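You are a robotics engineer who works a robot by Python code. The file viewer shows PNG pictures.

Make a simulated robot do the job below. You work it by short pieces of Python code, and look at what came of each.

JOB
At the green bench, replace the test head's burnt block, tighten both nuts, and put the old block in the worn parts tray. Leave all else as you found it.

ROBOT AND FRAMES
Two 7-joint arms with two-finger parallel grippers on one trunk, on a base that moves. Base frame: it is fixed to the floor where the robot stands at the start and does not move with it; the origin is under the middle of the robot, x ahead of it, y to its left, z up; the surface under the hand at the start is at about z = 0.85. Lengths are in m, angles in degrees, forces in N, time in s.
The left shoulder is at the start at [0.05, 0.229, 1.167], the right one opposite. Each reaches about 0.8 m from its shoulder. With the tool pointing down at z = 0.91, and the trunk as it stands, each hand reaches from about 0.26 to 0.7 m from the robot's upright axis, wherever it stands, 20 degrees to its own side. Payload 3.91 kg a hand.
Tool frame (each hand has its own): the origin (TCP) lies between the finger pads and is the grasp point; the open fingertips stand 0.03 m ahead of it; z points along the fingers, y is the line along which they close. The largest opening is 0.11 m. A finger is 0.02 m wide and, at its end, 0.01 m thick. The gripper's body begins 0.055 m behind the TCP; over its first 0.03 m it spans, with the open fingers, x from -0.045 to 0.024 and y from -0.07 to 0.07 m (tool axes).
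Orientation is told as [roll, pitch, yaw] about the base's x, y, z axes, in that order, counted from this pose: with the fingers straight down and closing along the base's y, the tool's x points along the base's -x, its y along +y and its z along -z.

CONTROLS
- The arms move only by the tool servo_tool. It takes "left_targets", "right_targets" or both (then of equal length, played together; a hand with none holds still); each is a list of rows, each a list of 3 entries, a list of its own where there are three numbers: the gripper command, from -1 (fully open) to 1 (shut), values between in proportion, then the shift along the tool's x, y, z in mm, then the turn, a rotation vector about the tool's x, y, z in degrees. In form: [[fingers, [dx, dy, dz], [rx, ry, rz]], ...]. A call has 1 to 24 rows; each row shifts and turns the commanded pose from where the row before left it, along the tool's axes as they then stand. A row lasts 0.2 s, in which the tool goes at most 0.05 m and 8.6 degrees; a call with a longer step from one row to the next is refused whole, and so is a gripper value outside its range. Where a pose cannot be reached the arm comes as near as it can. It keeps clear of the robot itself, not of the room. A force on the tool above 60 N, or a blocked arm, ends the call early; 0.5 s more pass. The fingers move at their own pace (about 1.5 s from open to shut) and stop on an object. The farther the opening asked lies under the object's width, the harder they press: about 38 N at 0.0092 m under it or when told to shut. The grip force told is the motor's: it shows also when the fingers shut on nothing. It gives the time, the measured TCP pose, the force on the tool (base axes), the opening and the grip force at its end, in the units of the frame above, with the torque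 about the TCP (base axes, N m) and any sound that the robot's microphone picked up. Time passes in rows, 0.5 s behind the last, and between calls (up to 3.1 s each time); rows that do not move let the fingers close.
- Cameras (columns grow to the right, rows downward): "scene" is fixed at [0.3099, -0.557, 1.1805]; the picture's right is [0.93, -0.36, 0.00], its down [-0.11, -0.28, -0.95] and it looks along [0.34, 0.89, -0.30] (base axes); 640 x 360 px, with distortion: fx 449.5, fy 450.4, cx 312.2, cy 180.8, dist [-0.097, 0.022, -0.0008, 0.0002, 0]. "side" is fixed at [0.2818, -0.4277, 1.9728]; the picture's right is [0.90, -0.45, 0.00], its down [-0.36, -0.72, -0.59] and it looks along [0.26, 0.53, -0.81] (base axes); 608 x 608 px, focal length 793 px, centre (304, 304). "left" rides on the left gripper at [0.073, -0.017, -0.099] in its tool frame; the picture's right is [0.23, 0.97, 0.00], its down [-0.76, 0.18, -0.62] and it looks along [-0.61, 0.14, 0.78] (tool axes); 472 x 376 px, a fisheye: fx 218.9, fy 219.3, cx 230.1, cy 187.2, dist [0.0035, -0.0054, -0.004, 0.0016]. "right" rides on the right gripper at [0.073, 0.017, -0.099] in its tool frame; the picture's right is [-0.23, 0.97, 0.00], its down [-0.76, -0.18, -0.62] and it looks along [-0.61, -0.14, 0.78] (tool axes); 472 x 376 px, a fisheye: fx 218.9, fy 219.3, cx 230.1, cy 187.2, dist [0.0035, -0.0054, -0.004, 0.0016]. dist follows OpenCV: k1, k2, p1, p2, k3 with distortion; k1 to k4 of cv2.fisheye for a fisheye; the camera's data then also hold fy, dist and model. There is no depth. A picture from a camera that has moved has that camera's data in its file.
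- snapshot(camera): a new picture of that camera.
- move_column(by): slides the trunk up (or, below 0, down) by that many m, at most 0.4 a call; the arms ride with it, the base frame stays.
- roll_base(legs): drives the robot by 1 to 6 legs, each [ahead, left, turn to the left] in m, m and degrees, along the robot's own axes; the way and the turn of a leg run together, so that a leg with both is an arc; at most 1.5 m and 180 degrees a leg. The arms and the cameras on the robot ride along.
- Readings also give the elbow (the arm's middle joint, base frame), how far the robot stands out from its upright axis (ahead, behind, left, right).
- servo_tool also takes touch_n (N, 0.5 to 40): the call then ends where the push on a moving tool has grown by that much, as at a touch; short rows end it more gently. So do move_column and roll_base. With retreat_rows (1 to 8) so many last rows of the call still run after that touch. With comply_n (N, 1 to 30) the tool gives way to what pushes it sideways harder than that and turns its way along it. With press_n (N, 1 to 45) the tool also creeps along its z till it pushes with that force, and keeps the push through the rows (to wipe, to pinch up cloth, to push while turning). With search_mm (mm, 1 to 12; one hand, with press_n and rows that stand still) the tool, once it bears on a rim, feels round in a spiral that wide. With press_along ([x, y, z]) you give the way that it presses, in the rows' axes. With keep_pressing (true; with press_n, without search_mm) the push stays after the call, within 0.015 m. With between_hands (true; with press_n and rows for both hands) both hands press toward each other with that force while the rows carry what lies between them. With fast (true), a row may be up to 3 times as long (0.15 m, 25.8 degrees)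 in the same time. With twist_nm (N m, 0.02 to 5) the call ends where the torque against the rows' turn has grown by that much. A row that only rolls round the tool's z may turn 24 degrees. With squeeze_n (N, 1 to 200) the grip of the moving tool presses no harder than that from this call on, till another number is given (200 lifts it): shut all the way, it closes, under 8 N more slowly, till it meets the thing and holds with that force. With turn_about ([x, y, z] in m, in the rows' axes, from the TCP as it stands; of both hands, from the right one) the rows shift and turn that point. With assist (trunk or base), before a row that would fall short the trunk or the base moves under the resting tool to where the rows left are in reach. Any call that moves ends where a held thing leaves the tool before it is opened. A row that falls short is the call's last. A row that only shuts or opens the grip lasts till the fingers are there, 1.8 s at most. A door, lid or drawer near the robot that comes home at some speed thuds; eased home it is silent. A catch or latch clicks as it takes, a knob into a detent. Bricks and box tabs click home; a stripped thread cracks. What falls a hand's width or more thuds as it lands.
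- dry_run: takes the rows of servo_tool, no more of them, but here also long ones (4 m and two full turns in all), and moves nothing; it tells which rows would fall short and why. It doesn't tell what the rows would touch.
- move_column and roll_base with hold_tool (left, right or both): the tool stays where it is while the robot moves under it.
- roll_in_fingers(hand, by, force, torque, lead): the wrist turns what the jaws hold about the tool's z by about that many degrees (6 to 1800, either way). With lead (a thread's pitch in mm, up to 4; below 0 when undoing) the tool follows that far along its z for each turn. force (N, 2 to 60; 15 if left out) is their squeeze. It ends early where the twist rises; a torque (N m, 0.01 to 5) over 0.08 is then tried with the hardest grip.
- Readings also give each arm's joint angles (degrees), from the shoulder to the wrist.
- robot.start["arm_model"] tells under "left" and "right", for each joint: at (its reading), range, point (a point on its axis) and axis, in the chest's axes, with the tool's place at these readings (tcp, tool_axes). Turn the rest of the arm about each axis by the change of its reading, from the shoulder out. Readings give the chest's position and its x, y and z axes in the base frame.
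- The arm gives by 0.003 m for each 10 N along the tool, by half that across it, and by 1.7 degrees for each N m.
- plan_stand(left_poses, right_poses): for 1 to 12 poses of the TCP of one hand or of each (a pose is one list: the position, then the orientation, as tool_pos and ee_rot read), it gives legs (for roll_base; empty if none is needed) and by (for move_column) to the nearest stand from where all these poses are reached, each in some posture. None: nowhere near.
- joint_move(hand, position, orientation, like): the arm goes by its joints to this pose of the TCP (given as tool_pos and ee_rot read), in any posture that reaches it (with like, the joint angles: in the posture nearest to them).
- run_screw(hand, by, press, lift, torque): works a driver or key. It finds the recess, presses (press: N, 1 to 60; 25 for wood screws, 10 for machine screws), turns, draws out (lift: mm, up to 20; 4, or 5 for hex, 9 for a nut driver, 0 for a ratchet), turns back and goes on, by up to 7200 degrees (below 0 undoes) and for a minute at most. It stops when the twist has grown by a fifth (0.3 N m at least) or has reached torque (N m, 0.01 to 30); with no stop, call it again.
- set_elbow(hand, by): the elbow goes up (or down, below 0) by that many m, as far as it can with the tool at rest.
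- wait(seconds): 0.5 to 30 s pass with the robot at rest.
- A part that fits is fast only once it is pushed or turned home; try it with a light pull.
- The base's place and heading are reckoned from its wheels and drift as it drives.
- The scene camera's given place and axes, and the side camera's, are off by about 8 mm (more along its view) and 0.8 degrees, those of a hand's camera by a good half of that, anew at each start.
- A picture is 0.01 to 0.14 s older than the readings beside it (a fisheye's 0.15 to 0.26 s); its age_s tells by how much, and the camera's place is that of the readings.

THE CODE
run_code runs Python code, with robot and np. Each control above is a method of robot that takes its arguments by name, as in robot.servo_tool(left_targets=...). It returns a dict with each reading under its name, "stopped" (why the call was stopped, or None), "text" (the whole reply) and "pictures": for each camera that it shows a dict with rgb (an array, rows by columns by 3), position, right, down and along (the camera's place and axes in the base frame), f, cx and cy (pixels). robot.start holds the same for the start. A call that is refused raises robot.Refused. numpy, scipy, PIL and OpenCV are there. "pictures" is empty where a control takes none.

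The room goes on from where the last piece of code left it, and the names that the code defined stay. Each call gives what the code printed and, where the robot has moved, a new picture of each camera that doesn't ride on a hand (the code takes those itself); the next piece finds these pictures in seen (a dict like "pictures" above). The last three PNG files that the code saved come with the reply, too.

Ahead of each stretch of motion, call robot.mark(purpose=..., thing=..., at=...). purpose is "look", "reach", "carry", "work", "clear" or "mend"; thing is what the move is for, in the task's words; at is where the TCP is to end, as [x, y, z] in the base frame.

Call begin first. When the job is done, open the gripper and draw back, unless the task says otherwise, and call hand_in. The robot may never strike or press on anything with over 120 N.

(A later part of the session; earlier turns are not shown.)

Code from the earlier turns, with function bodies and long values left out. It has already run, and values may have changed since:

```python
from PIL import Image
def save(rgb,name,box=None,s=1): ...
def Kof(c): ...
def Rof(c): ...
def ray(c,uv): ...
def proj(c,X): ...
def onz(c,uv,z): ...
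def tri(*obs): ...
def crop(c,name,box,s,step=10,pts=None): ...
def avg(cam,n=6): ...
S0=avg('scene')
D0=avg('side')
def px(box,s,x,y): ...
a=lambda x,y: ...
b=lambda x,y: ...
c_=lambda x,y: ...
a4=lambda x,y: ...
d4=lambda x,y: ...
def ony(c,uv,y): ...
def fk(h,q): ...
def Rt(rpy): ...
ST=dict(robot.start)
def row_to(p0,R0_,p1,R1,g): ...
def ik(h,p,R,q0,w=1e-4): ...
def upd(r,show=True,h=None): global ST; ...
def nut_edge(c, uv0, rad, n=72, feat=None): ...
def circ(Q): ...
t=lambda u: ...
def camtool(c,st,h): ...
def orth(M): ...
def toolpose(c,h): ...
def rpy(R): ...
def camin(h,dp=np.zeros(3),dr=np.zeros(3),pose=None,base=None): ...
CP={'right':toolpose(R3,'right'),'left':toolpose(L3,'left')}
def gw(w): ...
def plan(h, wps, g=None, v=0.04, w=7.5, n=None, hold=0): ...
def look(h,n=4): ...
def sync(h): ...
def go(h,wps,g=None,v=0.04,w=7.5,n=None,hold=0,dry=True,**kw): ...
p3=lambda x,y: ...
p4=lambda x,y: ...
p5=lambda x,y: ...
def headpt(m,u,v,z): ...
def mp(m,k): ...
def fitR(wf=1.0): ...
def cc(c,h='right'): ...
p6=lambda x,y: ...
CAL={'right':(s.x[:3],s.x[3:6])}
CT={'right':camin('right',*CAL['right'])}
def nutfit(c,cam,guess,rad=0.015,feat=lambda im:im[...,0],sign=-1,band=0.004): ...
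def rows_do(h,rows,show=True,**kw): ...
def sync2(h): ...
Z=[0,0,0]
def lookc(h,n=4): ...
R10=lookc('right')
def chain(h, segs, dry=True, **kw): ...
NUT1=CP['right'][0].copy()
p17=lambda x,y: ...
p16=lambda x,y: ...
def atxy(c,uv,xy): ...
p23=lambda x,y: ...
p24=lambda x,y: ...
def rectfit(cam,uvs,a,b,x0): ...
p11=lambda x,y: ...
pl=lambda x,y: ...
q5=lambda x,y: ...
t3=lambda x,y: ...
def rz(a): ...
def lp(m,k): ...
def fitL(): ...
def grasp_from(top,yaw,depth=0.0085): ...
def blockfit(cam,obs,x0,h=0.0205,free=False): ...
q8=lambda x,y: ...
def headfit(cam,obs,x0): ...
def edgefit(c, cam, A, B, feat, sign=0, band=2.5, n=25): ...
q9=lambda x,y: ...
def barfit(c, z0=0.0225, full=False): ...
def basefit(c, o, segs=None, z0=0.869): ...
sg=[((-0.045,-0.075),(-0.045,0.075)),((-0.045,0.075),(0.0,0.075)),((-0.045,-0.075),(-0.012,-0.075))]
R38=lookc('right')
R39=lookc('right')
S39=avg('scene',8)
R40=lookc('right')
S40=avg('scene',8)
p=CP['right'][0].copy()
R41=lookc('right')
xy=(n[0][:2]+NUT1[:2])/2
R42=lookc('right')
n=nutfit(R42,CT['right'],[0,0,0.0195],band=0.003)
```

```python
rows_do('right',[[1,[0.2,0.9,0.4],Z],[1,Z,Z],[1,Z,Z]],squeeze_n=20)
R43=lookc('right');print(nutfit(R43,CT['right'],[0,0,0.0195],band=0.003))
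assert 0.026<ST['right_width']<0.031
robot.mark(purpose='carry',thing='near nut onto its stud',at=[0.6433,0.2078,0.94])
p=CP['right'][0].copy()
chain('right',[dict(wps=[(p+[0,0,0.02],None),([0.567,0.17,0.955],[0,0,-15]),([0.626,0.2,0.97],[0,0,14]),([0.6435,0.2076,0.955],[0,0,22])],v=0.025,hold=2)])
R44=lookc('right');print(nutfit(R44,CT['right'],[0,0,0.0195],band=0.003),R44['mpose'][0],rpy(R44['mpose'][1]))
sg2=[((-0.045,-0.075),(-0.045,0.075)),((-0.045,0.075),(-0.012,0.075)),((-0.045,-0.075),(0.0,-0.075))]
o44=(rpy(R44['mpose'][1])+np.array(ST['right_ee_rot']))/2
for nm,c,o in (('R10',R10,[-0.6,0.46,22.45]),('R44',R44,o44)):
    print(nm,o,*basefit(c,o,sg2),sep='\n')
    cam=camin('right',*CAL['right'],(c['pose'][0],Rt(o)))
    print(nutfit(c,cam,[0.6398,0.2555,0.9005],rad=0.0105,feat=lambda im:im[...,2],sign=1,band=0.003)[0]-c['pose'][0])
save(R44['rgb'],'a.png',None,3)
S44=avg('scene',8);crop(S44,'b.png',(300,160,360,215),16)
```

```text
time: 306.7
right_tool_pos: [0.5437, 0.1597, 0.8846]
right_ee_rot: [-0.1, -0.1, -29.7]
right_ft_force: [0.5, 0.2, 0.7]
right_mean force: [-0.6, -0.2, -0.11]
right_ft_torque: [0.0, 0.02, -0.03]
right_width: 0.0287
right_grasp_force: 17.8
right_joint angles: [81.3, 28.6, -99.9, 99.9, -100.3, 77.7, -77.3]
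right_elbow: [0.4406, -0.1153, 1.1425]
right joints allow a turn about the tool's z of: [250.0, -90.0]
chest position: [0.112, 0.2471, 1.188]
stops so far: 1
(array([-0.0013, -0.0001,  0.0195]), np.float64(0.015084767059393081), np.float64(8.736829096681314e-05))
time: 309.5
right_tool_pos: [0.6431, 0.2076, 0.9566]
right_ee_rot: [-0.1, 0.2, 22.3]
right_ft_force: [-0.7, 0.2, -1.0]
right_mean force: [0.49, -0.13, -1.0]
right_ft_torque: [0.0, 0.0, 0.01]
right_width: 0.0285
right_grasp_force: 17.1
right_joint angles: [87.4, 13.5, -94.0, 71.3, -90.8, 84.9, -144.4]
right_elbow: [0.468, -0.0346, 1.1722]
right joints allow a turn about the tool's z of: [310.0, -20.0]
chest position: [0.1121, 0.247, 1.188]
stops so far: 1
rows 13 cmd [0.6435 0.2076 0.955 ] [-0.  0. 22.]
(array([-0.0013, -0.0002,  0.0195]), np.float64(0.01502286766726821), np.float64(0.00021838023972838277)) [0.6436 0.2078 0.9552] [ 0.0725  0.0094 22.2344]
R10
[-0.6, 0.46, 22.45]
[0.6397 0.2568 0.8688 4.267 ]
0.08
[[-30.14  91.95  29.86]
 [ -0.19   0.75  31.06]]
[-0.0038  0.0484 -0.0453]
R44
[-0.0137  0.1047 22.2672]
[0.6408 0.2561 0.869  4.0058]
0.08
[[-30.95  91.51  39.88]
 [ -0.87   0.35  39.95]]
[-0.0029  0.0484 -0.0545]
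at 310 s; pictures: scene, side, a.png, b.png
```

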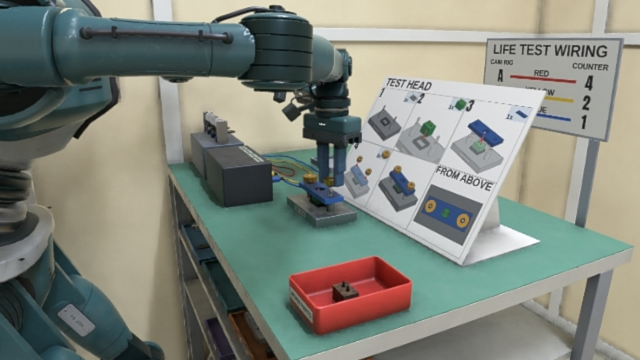

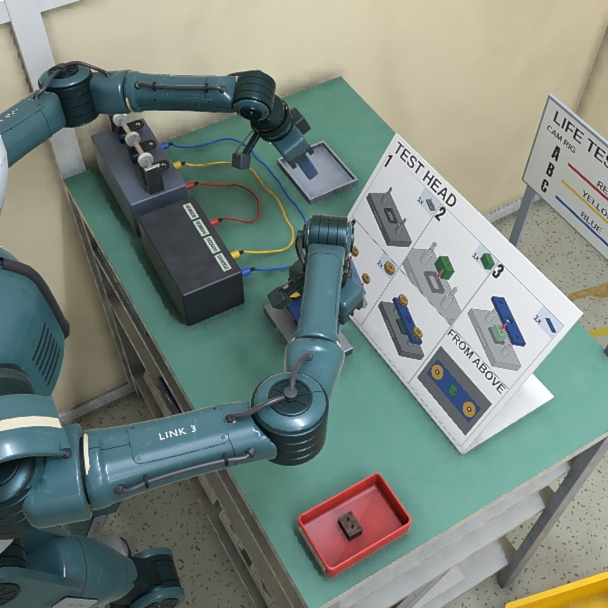

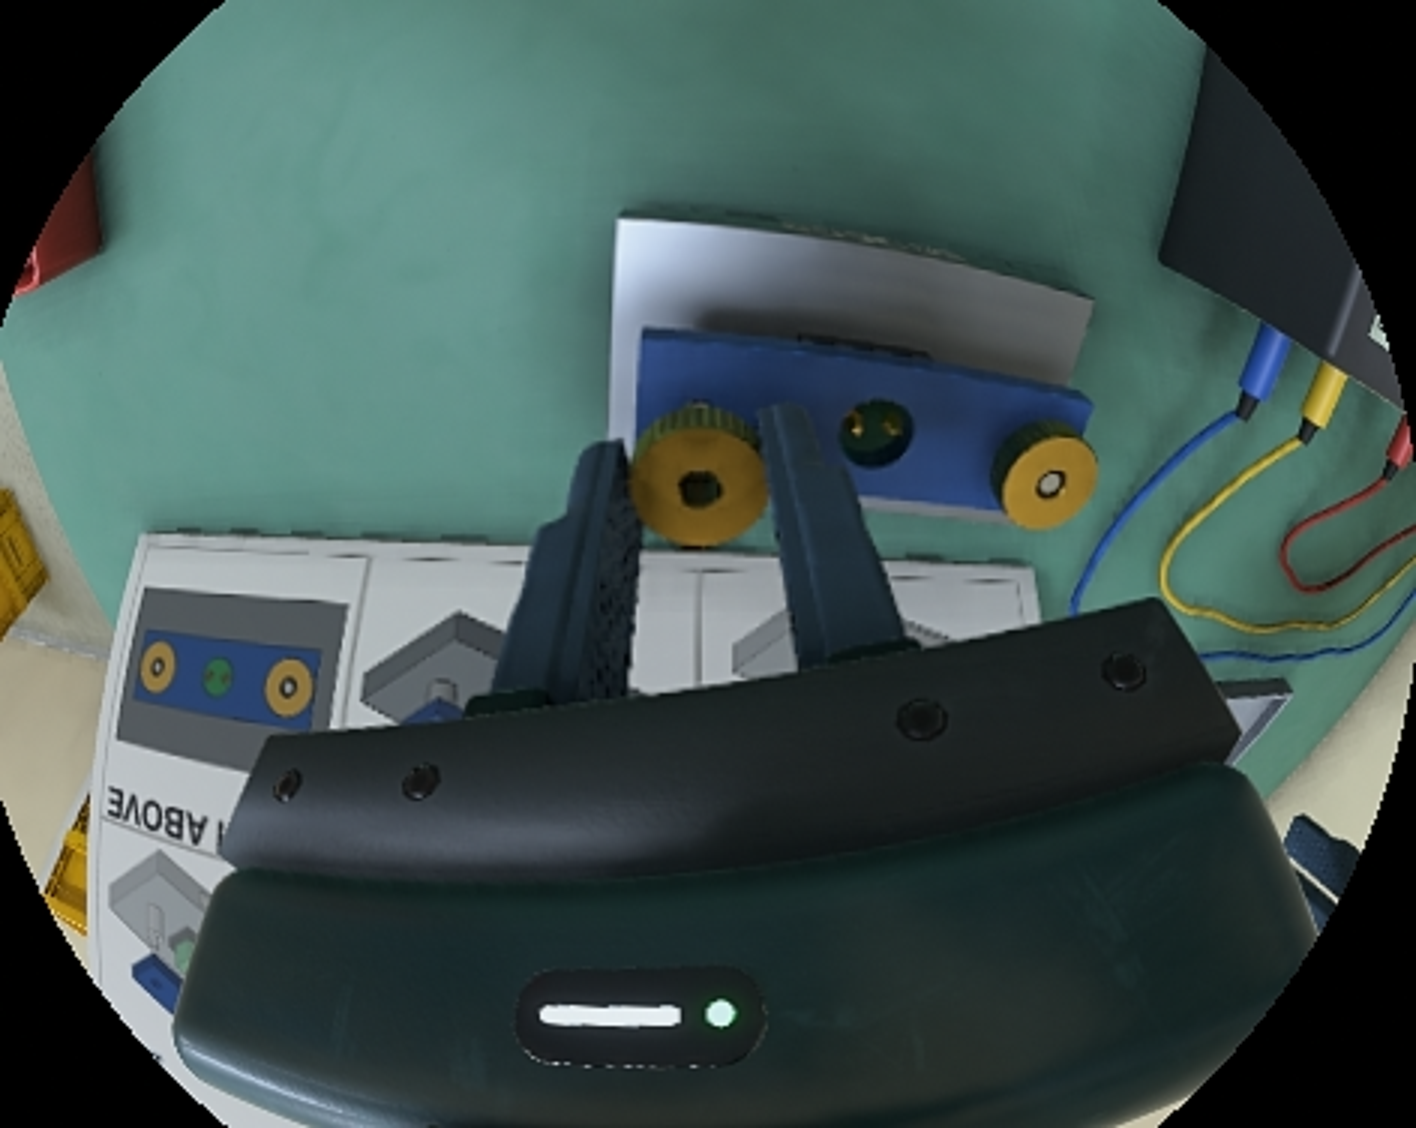

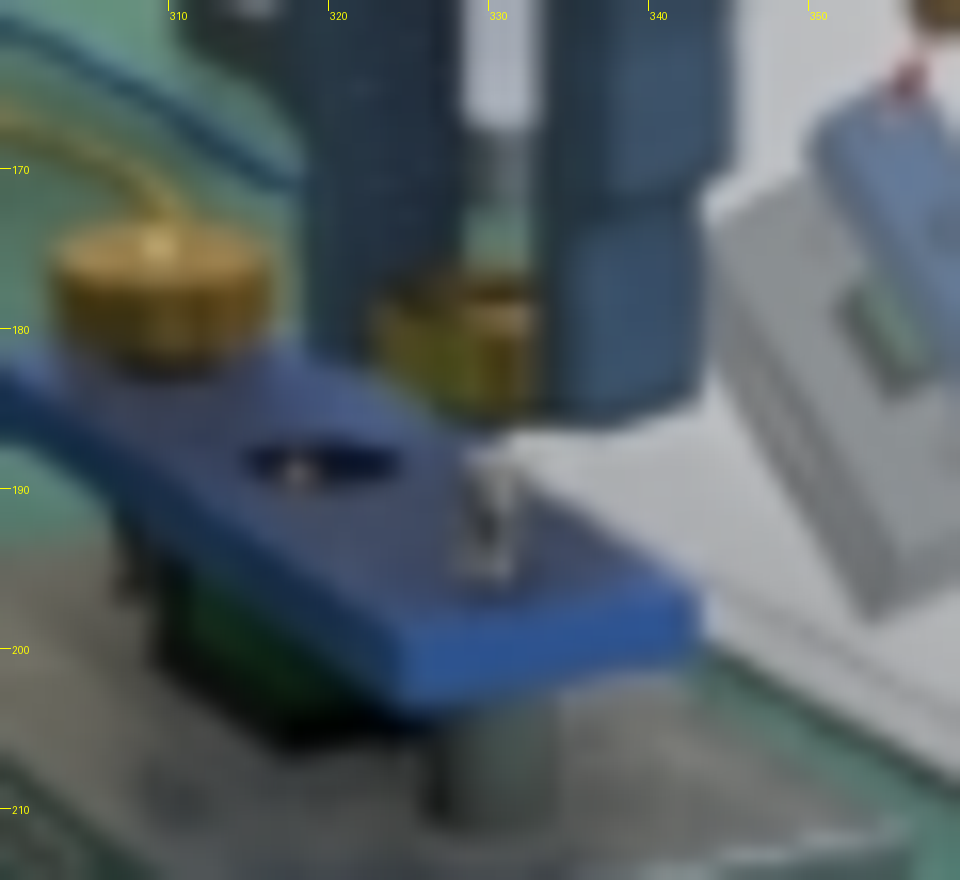

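```python
p=CP['right'][0]+[0.0001,-0.0001,0]
r=chain('right',[dict(wps=[([p[0],p[1],0.935],None)],n=11)],touch_n=4,dry=False)
R45=lookc('right');print(nutfit(R45,CT['right'],[0,0,0.0195],band=0.003),*basefit(R45,o44,sg2))
crop(R45,'a.png',(160,90,320,220),6)
S45=avg('scene',8);crop(S45,'b.png',(300,160,360,215),16)
```

```text
time: 312.1
right_tool_pos: [0.6421, 0.2079, 0.9409]
right_ee_rot: [-0.1, 0.2, 22.3]
right_ft_force: [0.3, 0.7, 0.1]
right_ft_torque: [-0.01, 0.01, -0.01]
right_width: 0.0284
right_grasp_force: 18.9
right_joint angles: [86.1, 13.3, -94.7, 71.1, -91.7, 83.6, -144.3]
right_elbow: [0.4664, -0.0342, 1.1643]
right joints allow a turn about the tool's z of: [320.0, -20.0]
chest position: [0.112, 0.2471, 1.188]
stops so far: 1
stopped in row 10 (right hand): the force on the tool changed by as much as was asked; the commanded pose now lies on the row's line, as far along as the tool got
synced [0.6418 0.2075 0.9403] [ 0.05  0.05 22.31]
rows 11 cmd [0.6418 0.2075 0.9403] [ 0.   0.  22.3]
(array([-0.0011, -0.    ,  0.0195]), np.float64(0.015152291032822477), np.float64(0.0002013686336142179)) [0.6391 0.2559 0.869  4.1542] 0.11 [[-30.77  91.43  25.14]
 [ -0.92   0.19  25.22]]
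at 312 s; pictures: scene, side, a.png, b.png
```

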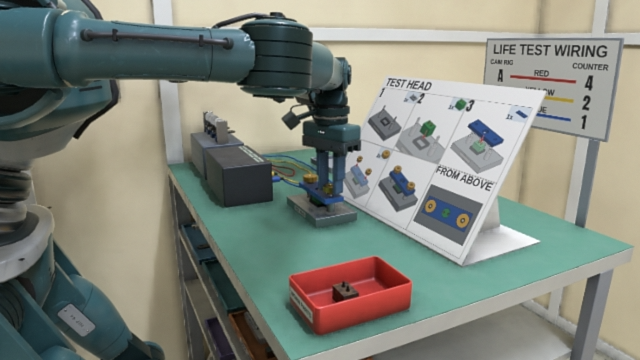

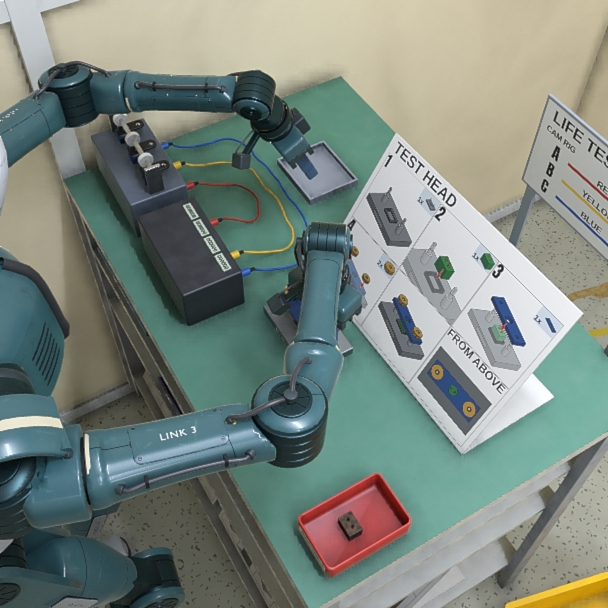

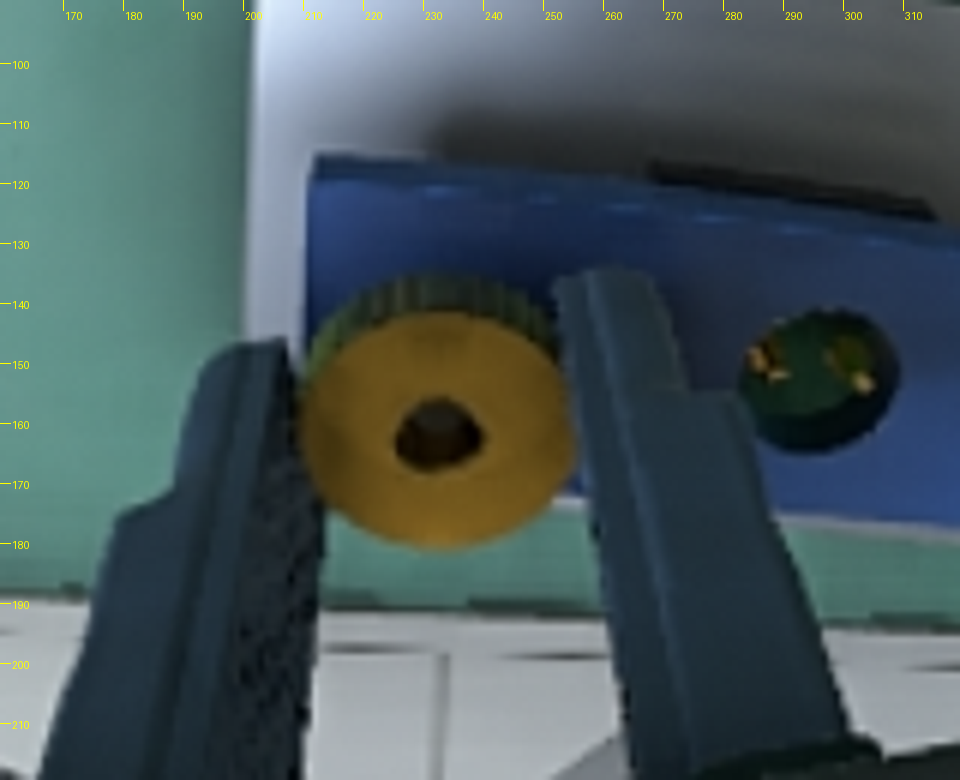

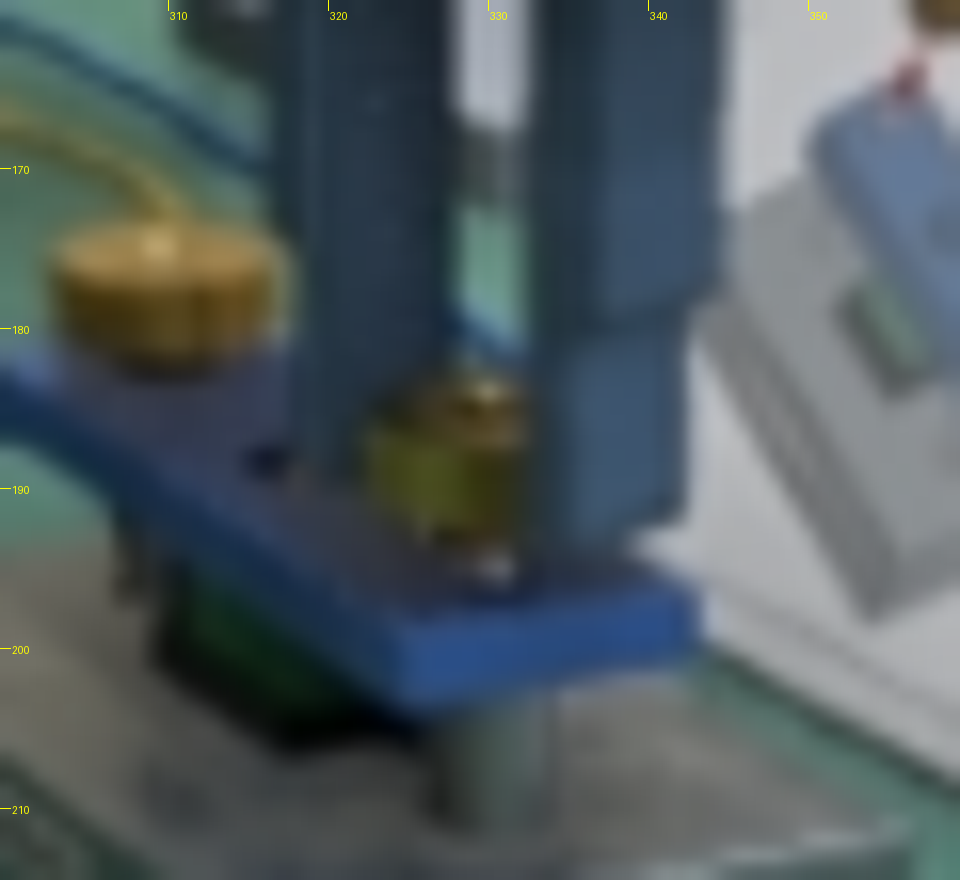

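```python
robot.mark(purpose='work',thing='near nut: screw down and tighten',at=[0.643,0.2077,0.934])
r=upd(robot.roll_in_fingers(hand='right',by=1700,force=15,lead=1.5),h='right');sync2('right')
R46=lookc('right');crop(R46,'a.png',(160,90,320,220),6)
S46=avg('scene',8);crop(S46,'b.png',(280,150,365,235),12)
print(nutfit(R46,CT['right'],[0,0,0.0195],band=0.003))
```

```text
time: 379.2
right_tool_pos: [0.6429, 0.2091, 0.9357]
right_ee_rot: [-0.1, -0.2, -78.0]
right_ft_force: [0.1, -0.1, -0.2]
right_mean force: [-0.09, 0.05, -0.14]
right_ft_torque: [0.05, 0.03, 0.02]
right_width: 0.0446
right_grasp_force: 0.1
right_joint angles: [83.2, 13.0, -91.0, 70.4, -95.5, 85.6, -44.4]
right_elbow: [0.4681, -0.0326, 1.1509]
chest position: [0.1121, 0.2471, 1.188]
stops so far: 1
fingers rolled: 1479.0
strokes: 12
stopped: it turns too hard, or the strokes slip, at about 0.44 N m
synced [0.6433 0.2092 0.9354] [ -0.14  -0.32 -78.04]
(array([-0.0011, -0.0002,  0.0195]), np.float64(0.015308891728198666), np.float64(7.49754059237934e-05))
at 379 s; pictures: scene, side, a.png, b.png
```

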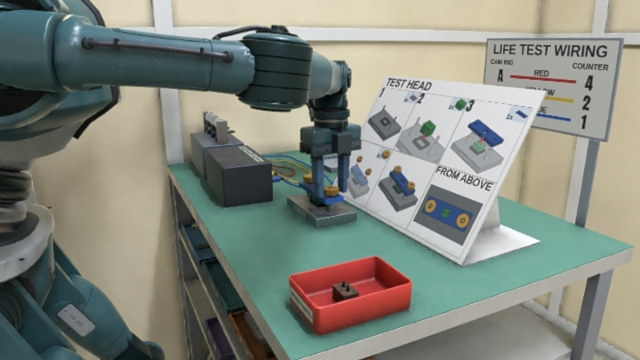

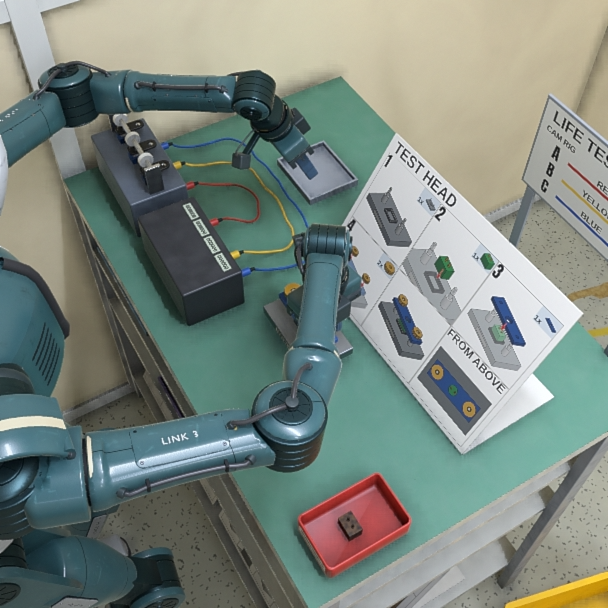

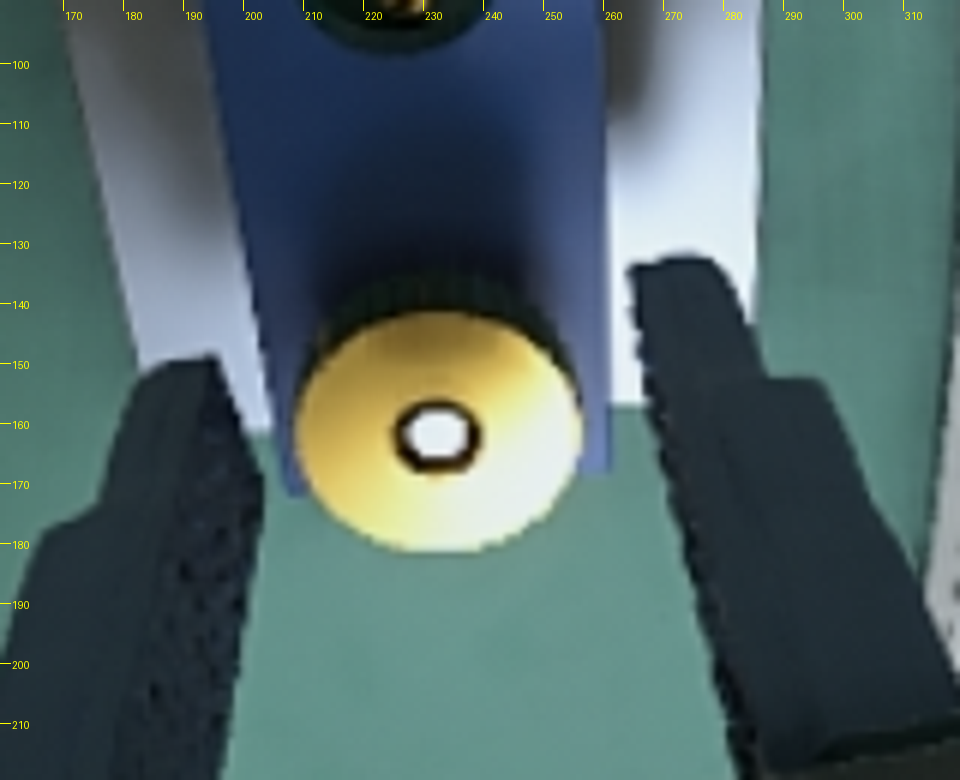

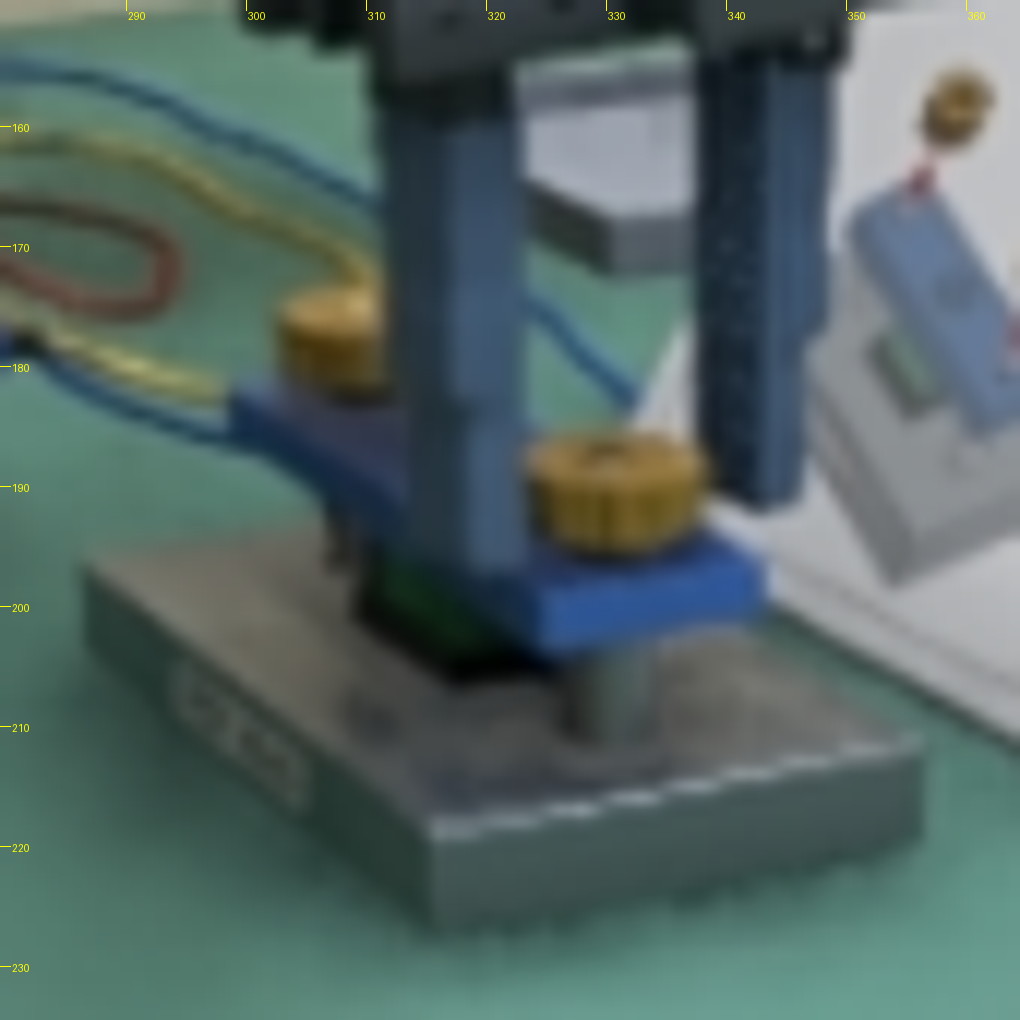

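```python
robot.mark(purpose='clear',thing='test head',at=[0.53,0.03,1.06])
p=CP['right'][0].copy()
chain('right',[dict(wps=[(p+[0,0,0.025],None),([0.61,0.16,1.015],None),([0.53,0.03,1.06],None)],v=0.035,g=lambda t:gw(0.0446) if t<0.25 else -1)])
S9_=avg('scene',8);D9_=avg('side',8)
def pair(A,B,box,s,name):
    ims=[Image.fromarray(np.asarray(x['rgb']).clip(0,255).astype(np.uint8)).crop(box) for x in (A,B)];ims=[i.resize((int(i.width*s),int(i.height*s)),Image.BICUBIC) for i in ims]
    o=Image.new('RGB',(ims[0].width*2,ims[0].height));o.paste(ims[0],(0,0));o.paste(ims[1],(ims[0].width,0));o.save(name)
pair(S0,S9_,(280,160,365,235),9,'a.png');pair(D0,D9_,(255,270,365,380),7,'b.png')
d=np.abs(np.asarray(D0['rgb'])-np.asarray(D9_['rgb'])).max(2);save(np.clip(d*4,0,255),'c.png',None,1.8)
```

```text
time: 381.7
right_tool_pos: [0.53, 0.0292, 1.0591]
right_ee_rot: [0.0, -0.3, -77.8]
right_ft_force: [0.7, 0.3, -0.5]
right_ft_torque: [0.02, 0.02, 0.01]
right_width: 0.1101
right_grasp_force: 0.1
right_joint angles: [92.9, 52.8, -81.9, 112.5, -84.5, 99.1, -42.0]
right_elbow: [0.3643, -0.2146, 1.2019]
right joints allow a turn about the tool's z of: [210.0, -130.0]
chest position: [0.1121, 0.2471, 1.188]
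stops so far: 1
rows 10 cmd [0.53 0.03 1.06] [ -0.1  -0.3 -78. ]
at 382 s; pictures: scene, side, a.png, b.png, c.png
```

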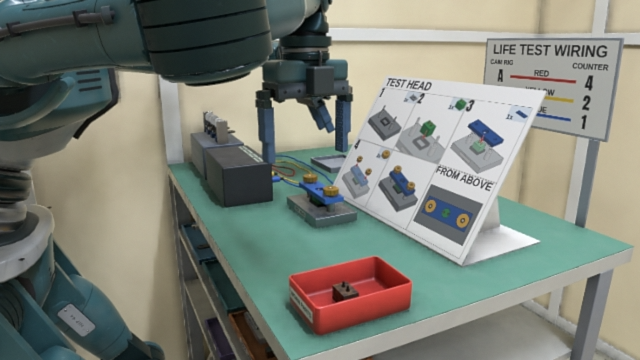

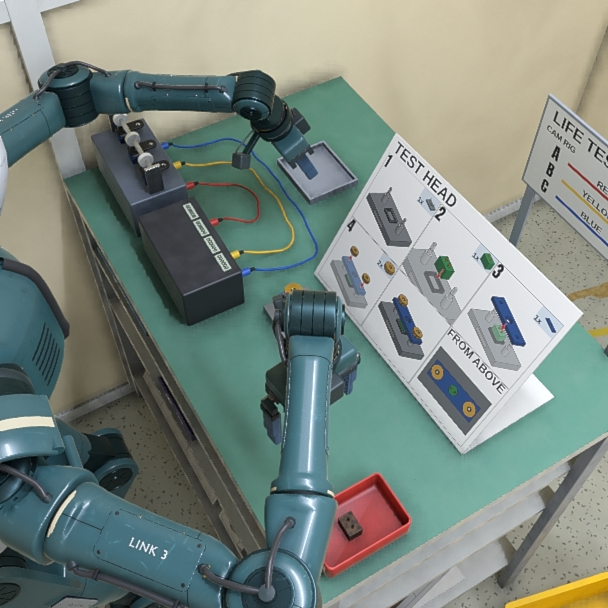

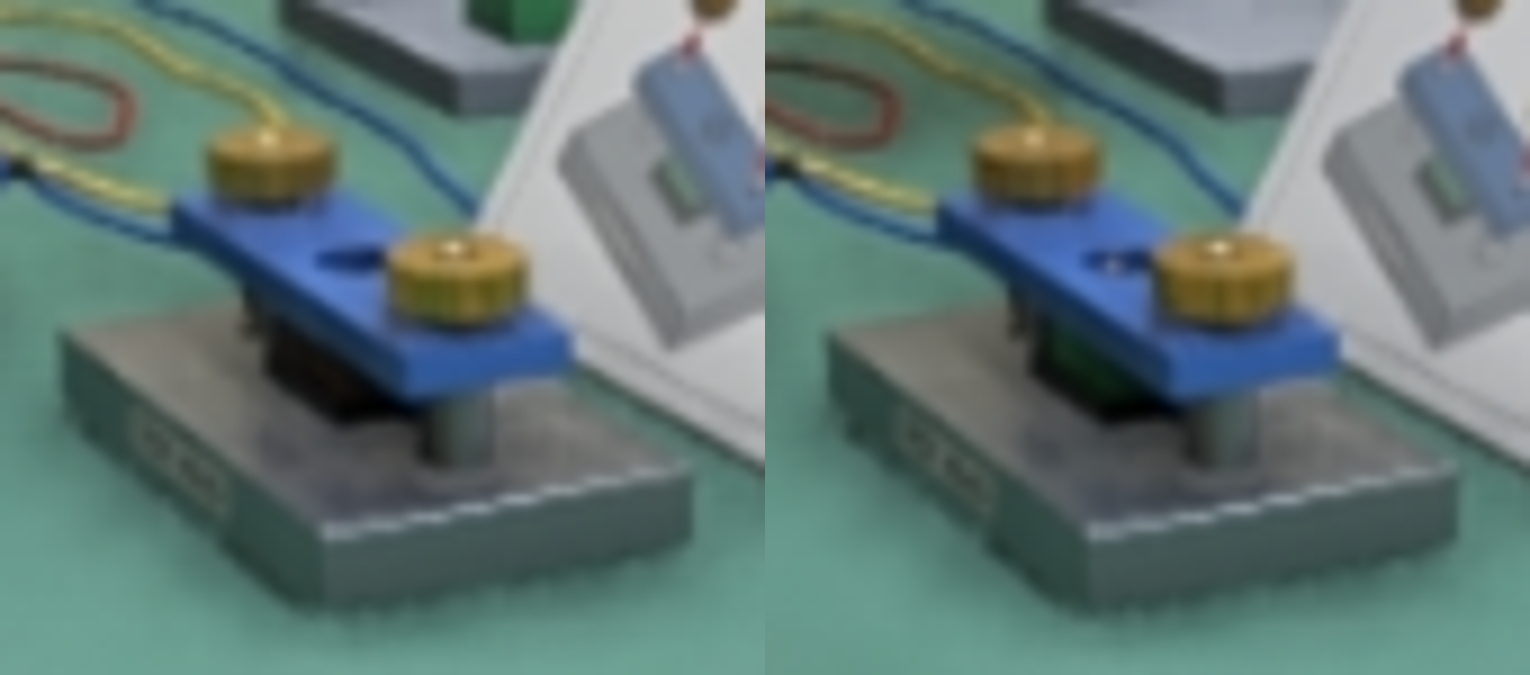

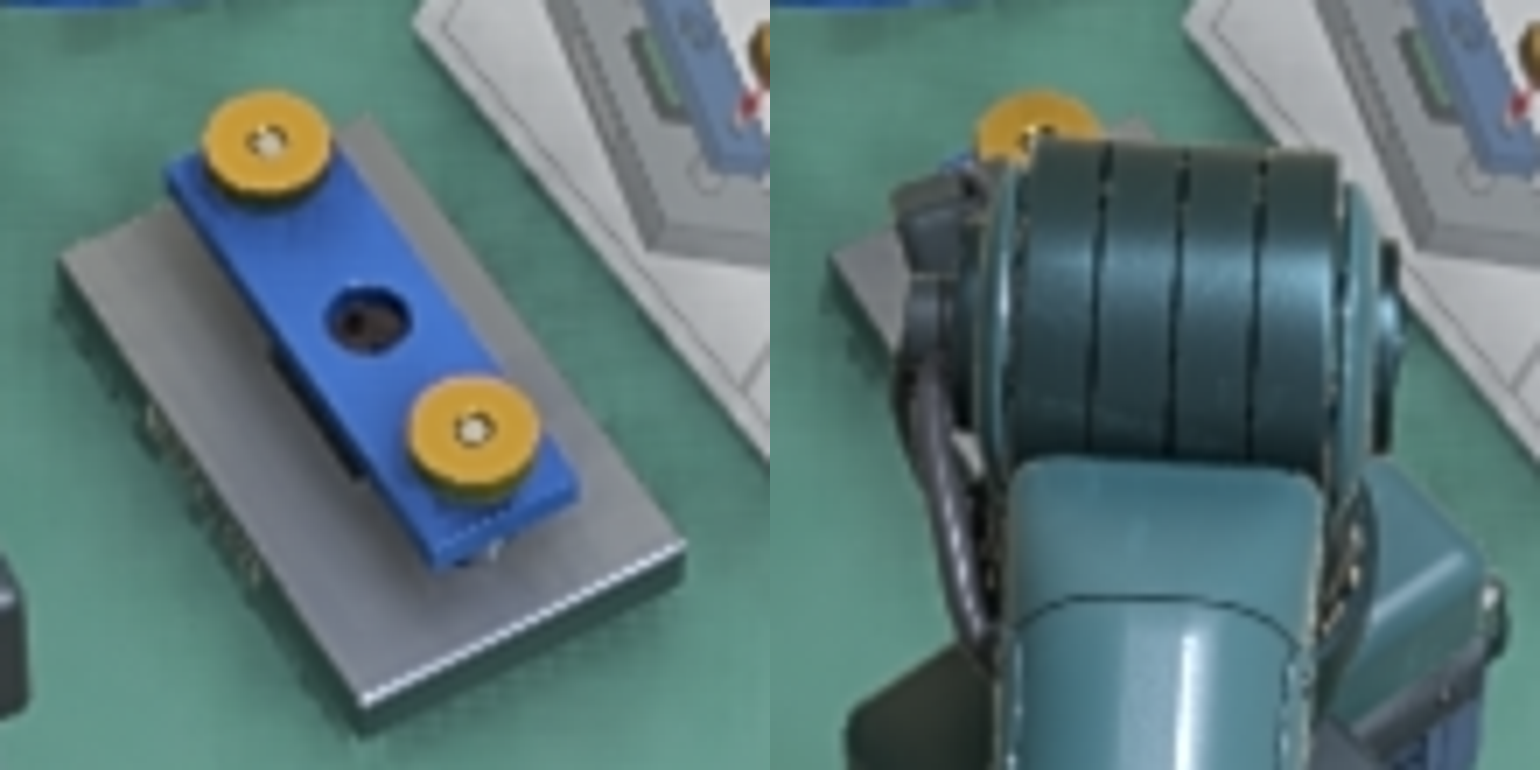

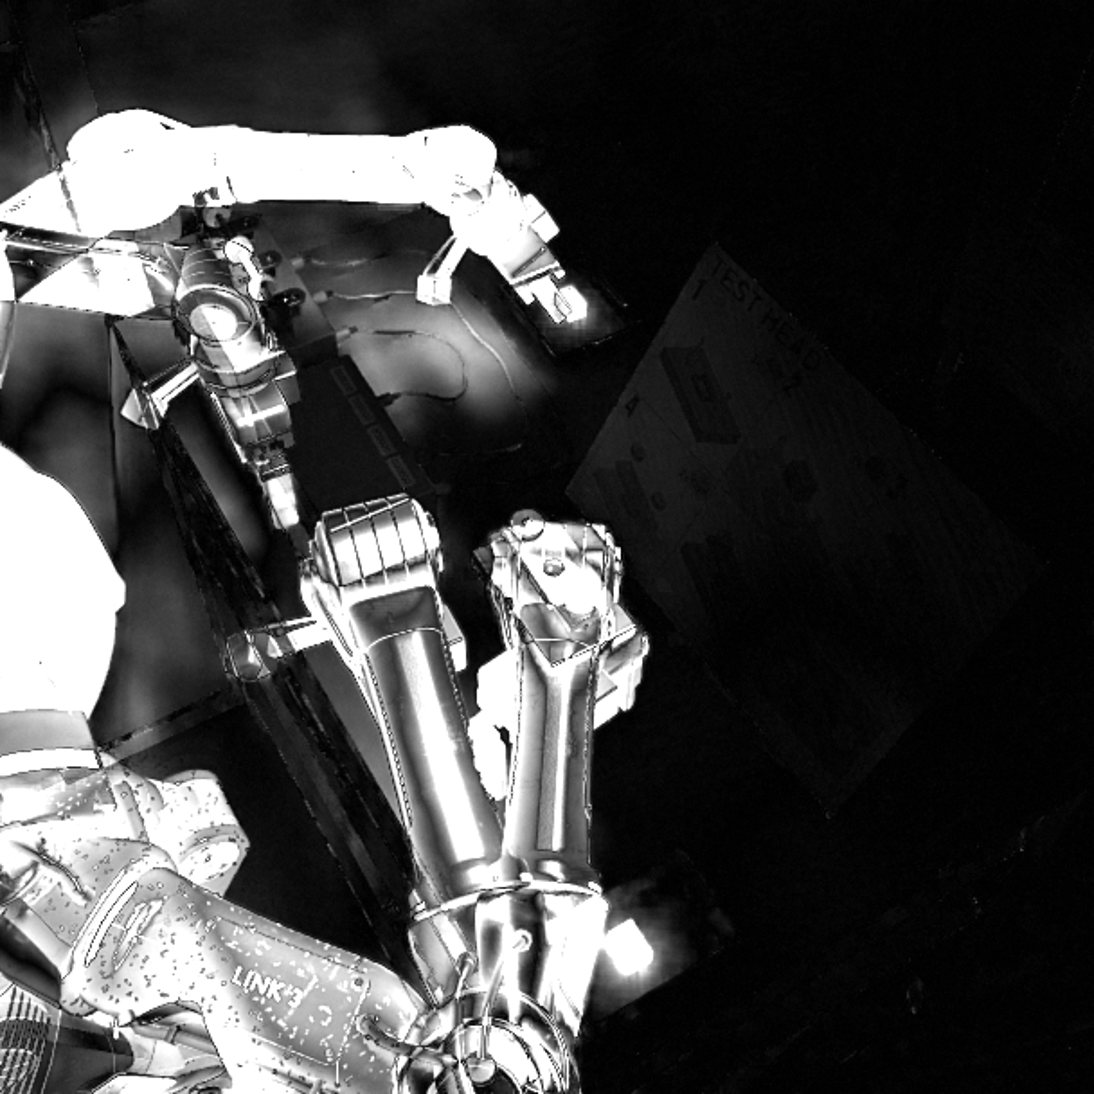

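Request:
hand_in()

```text
Handed in.
```

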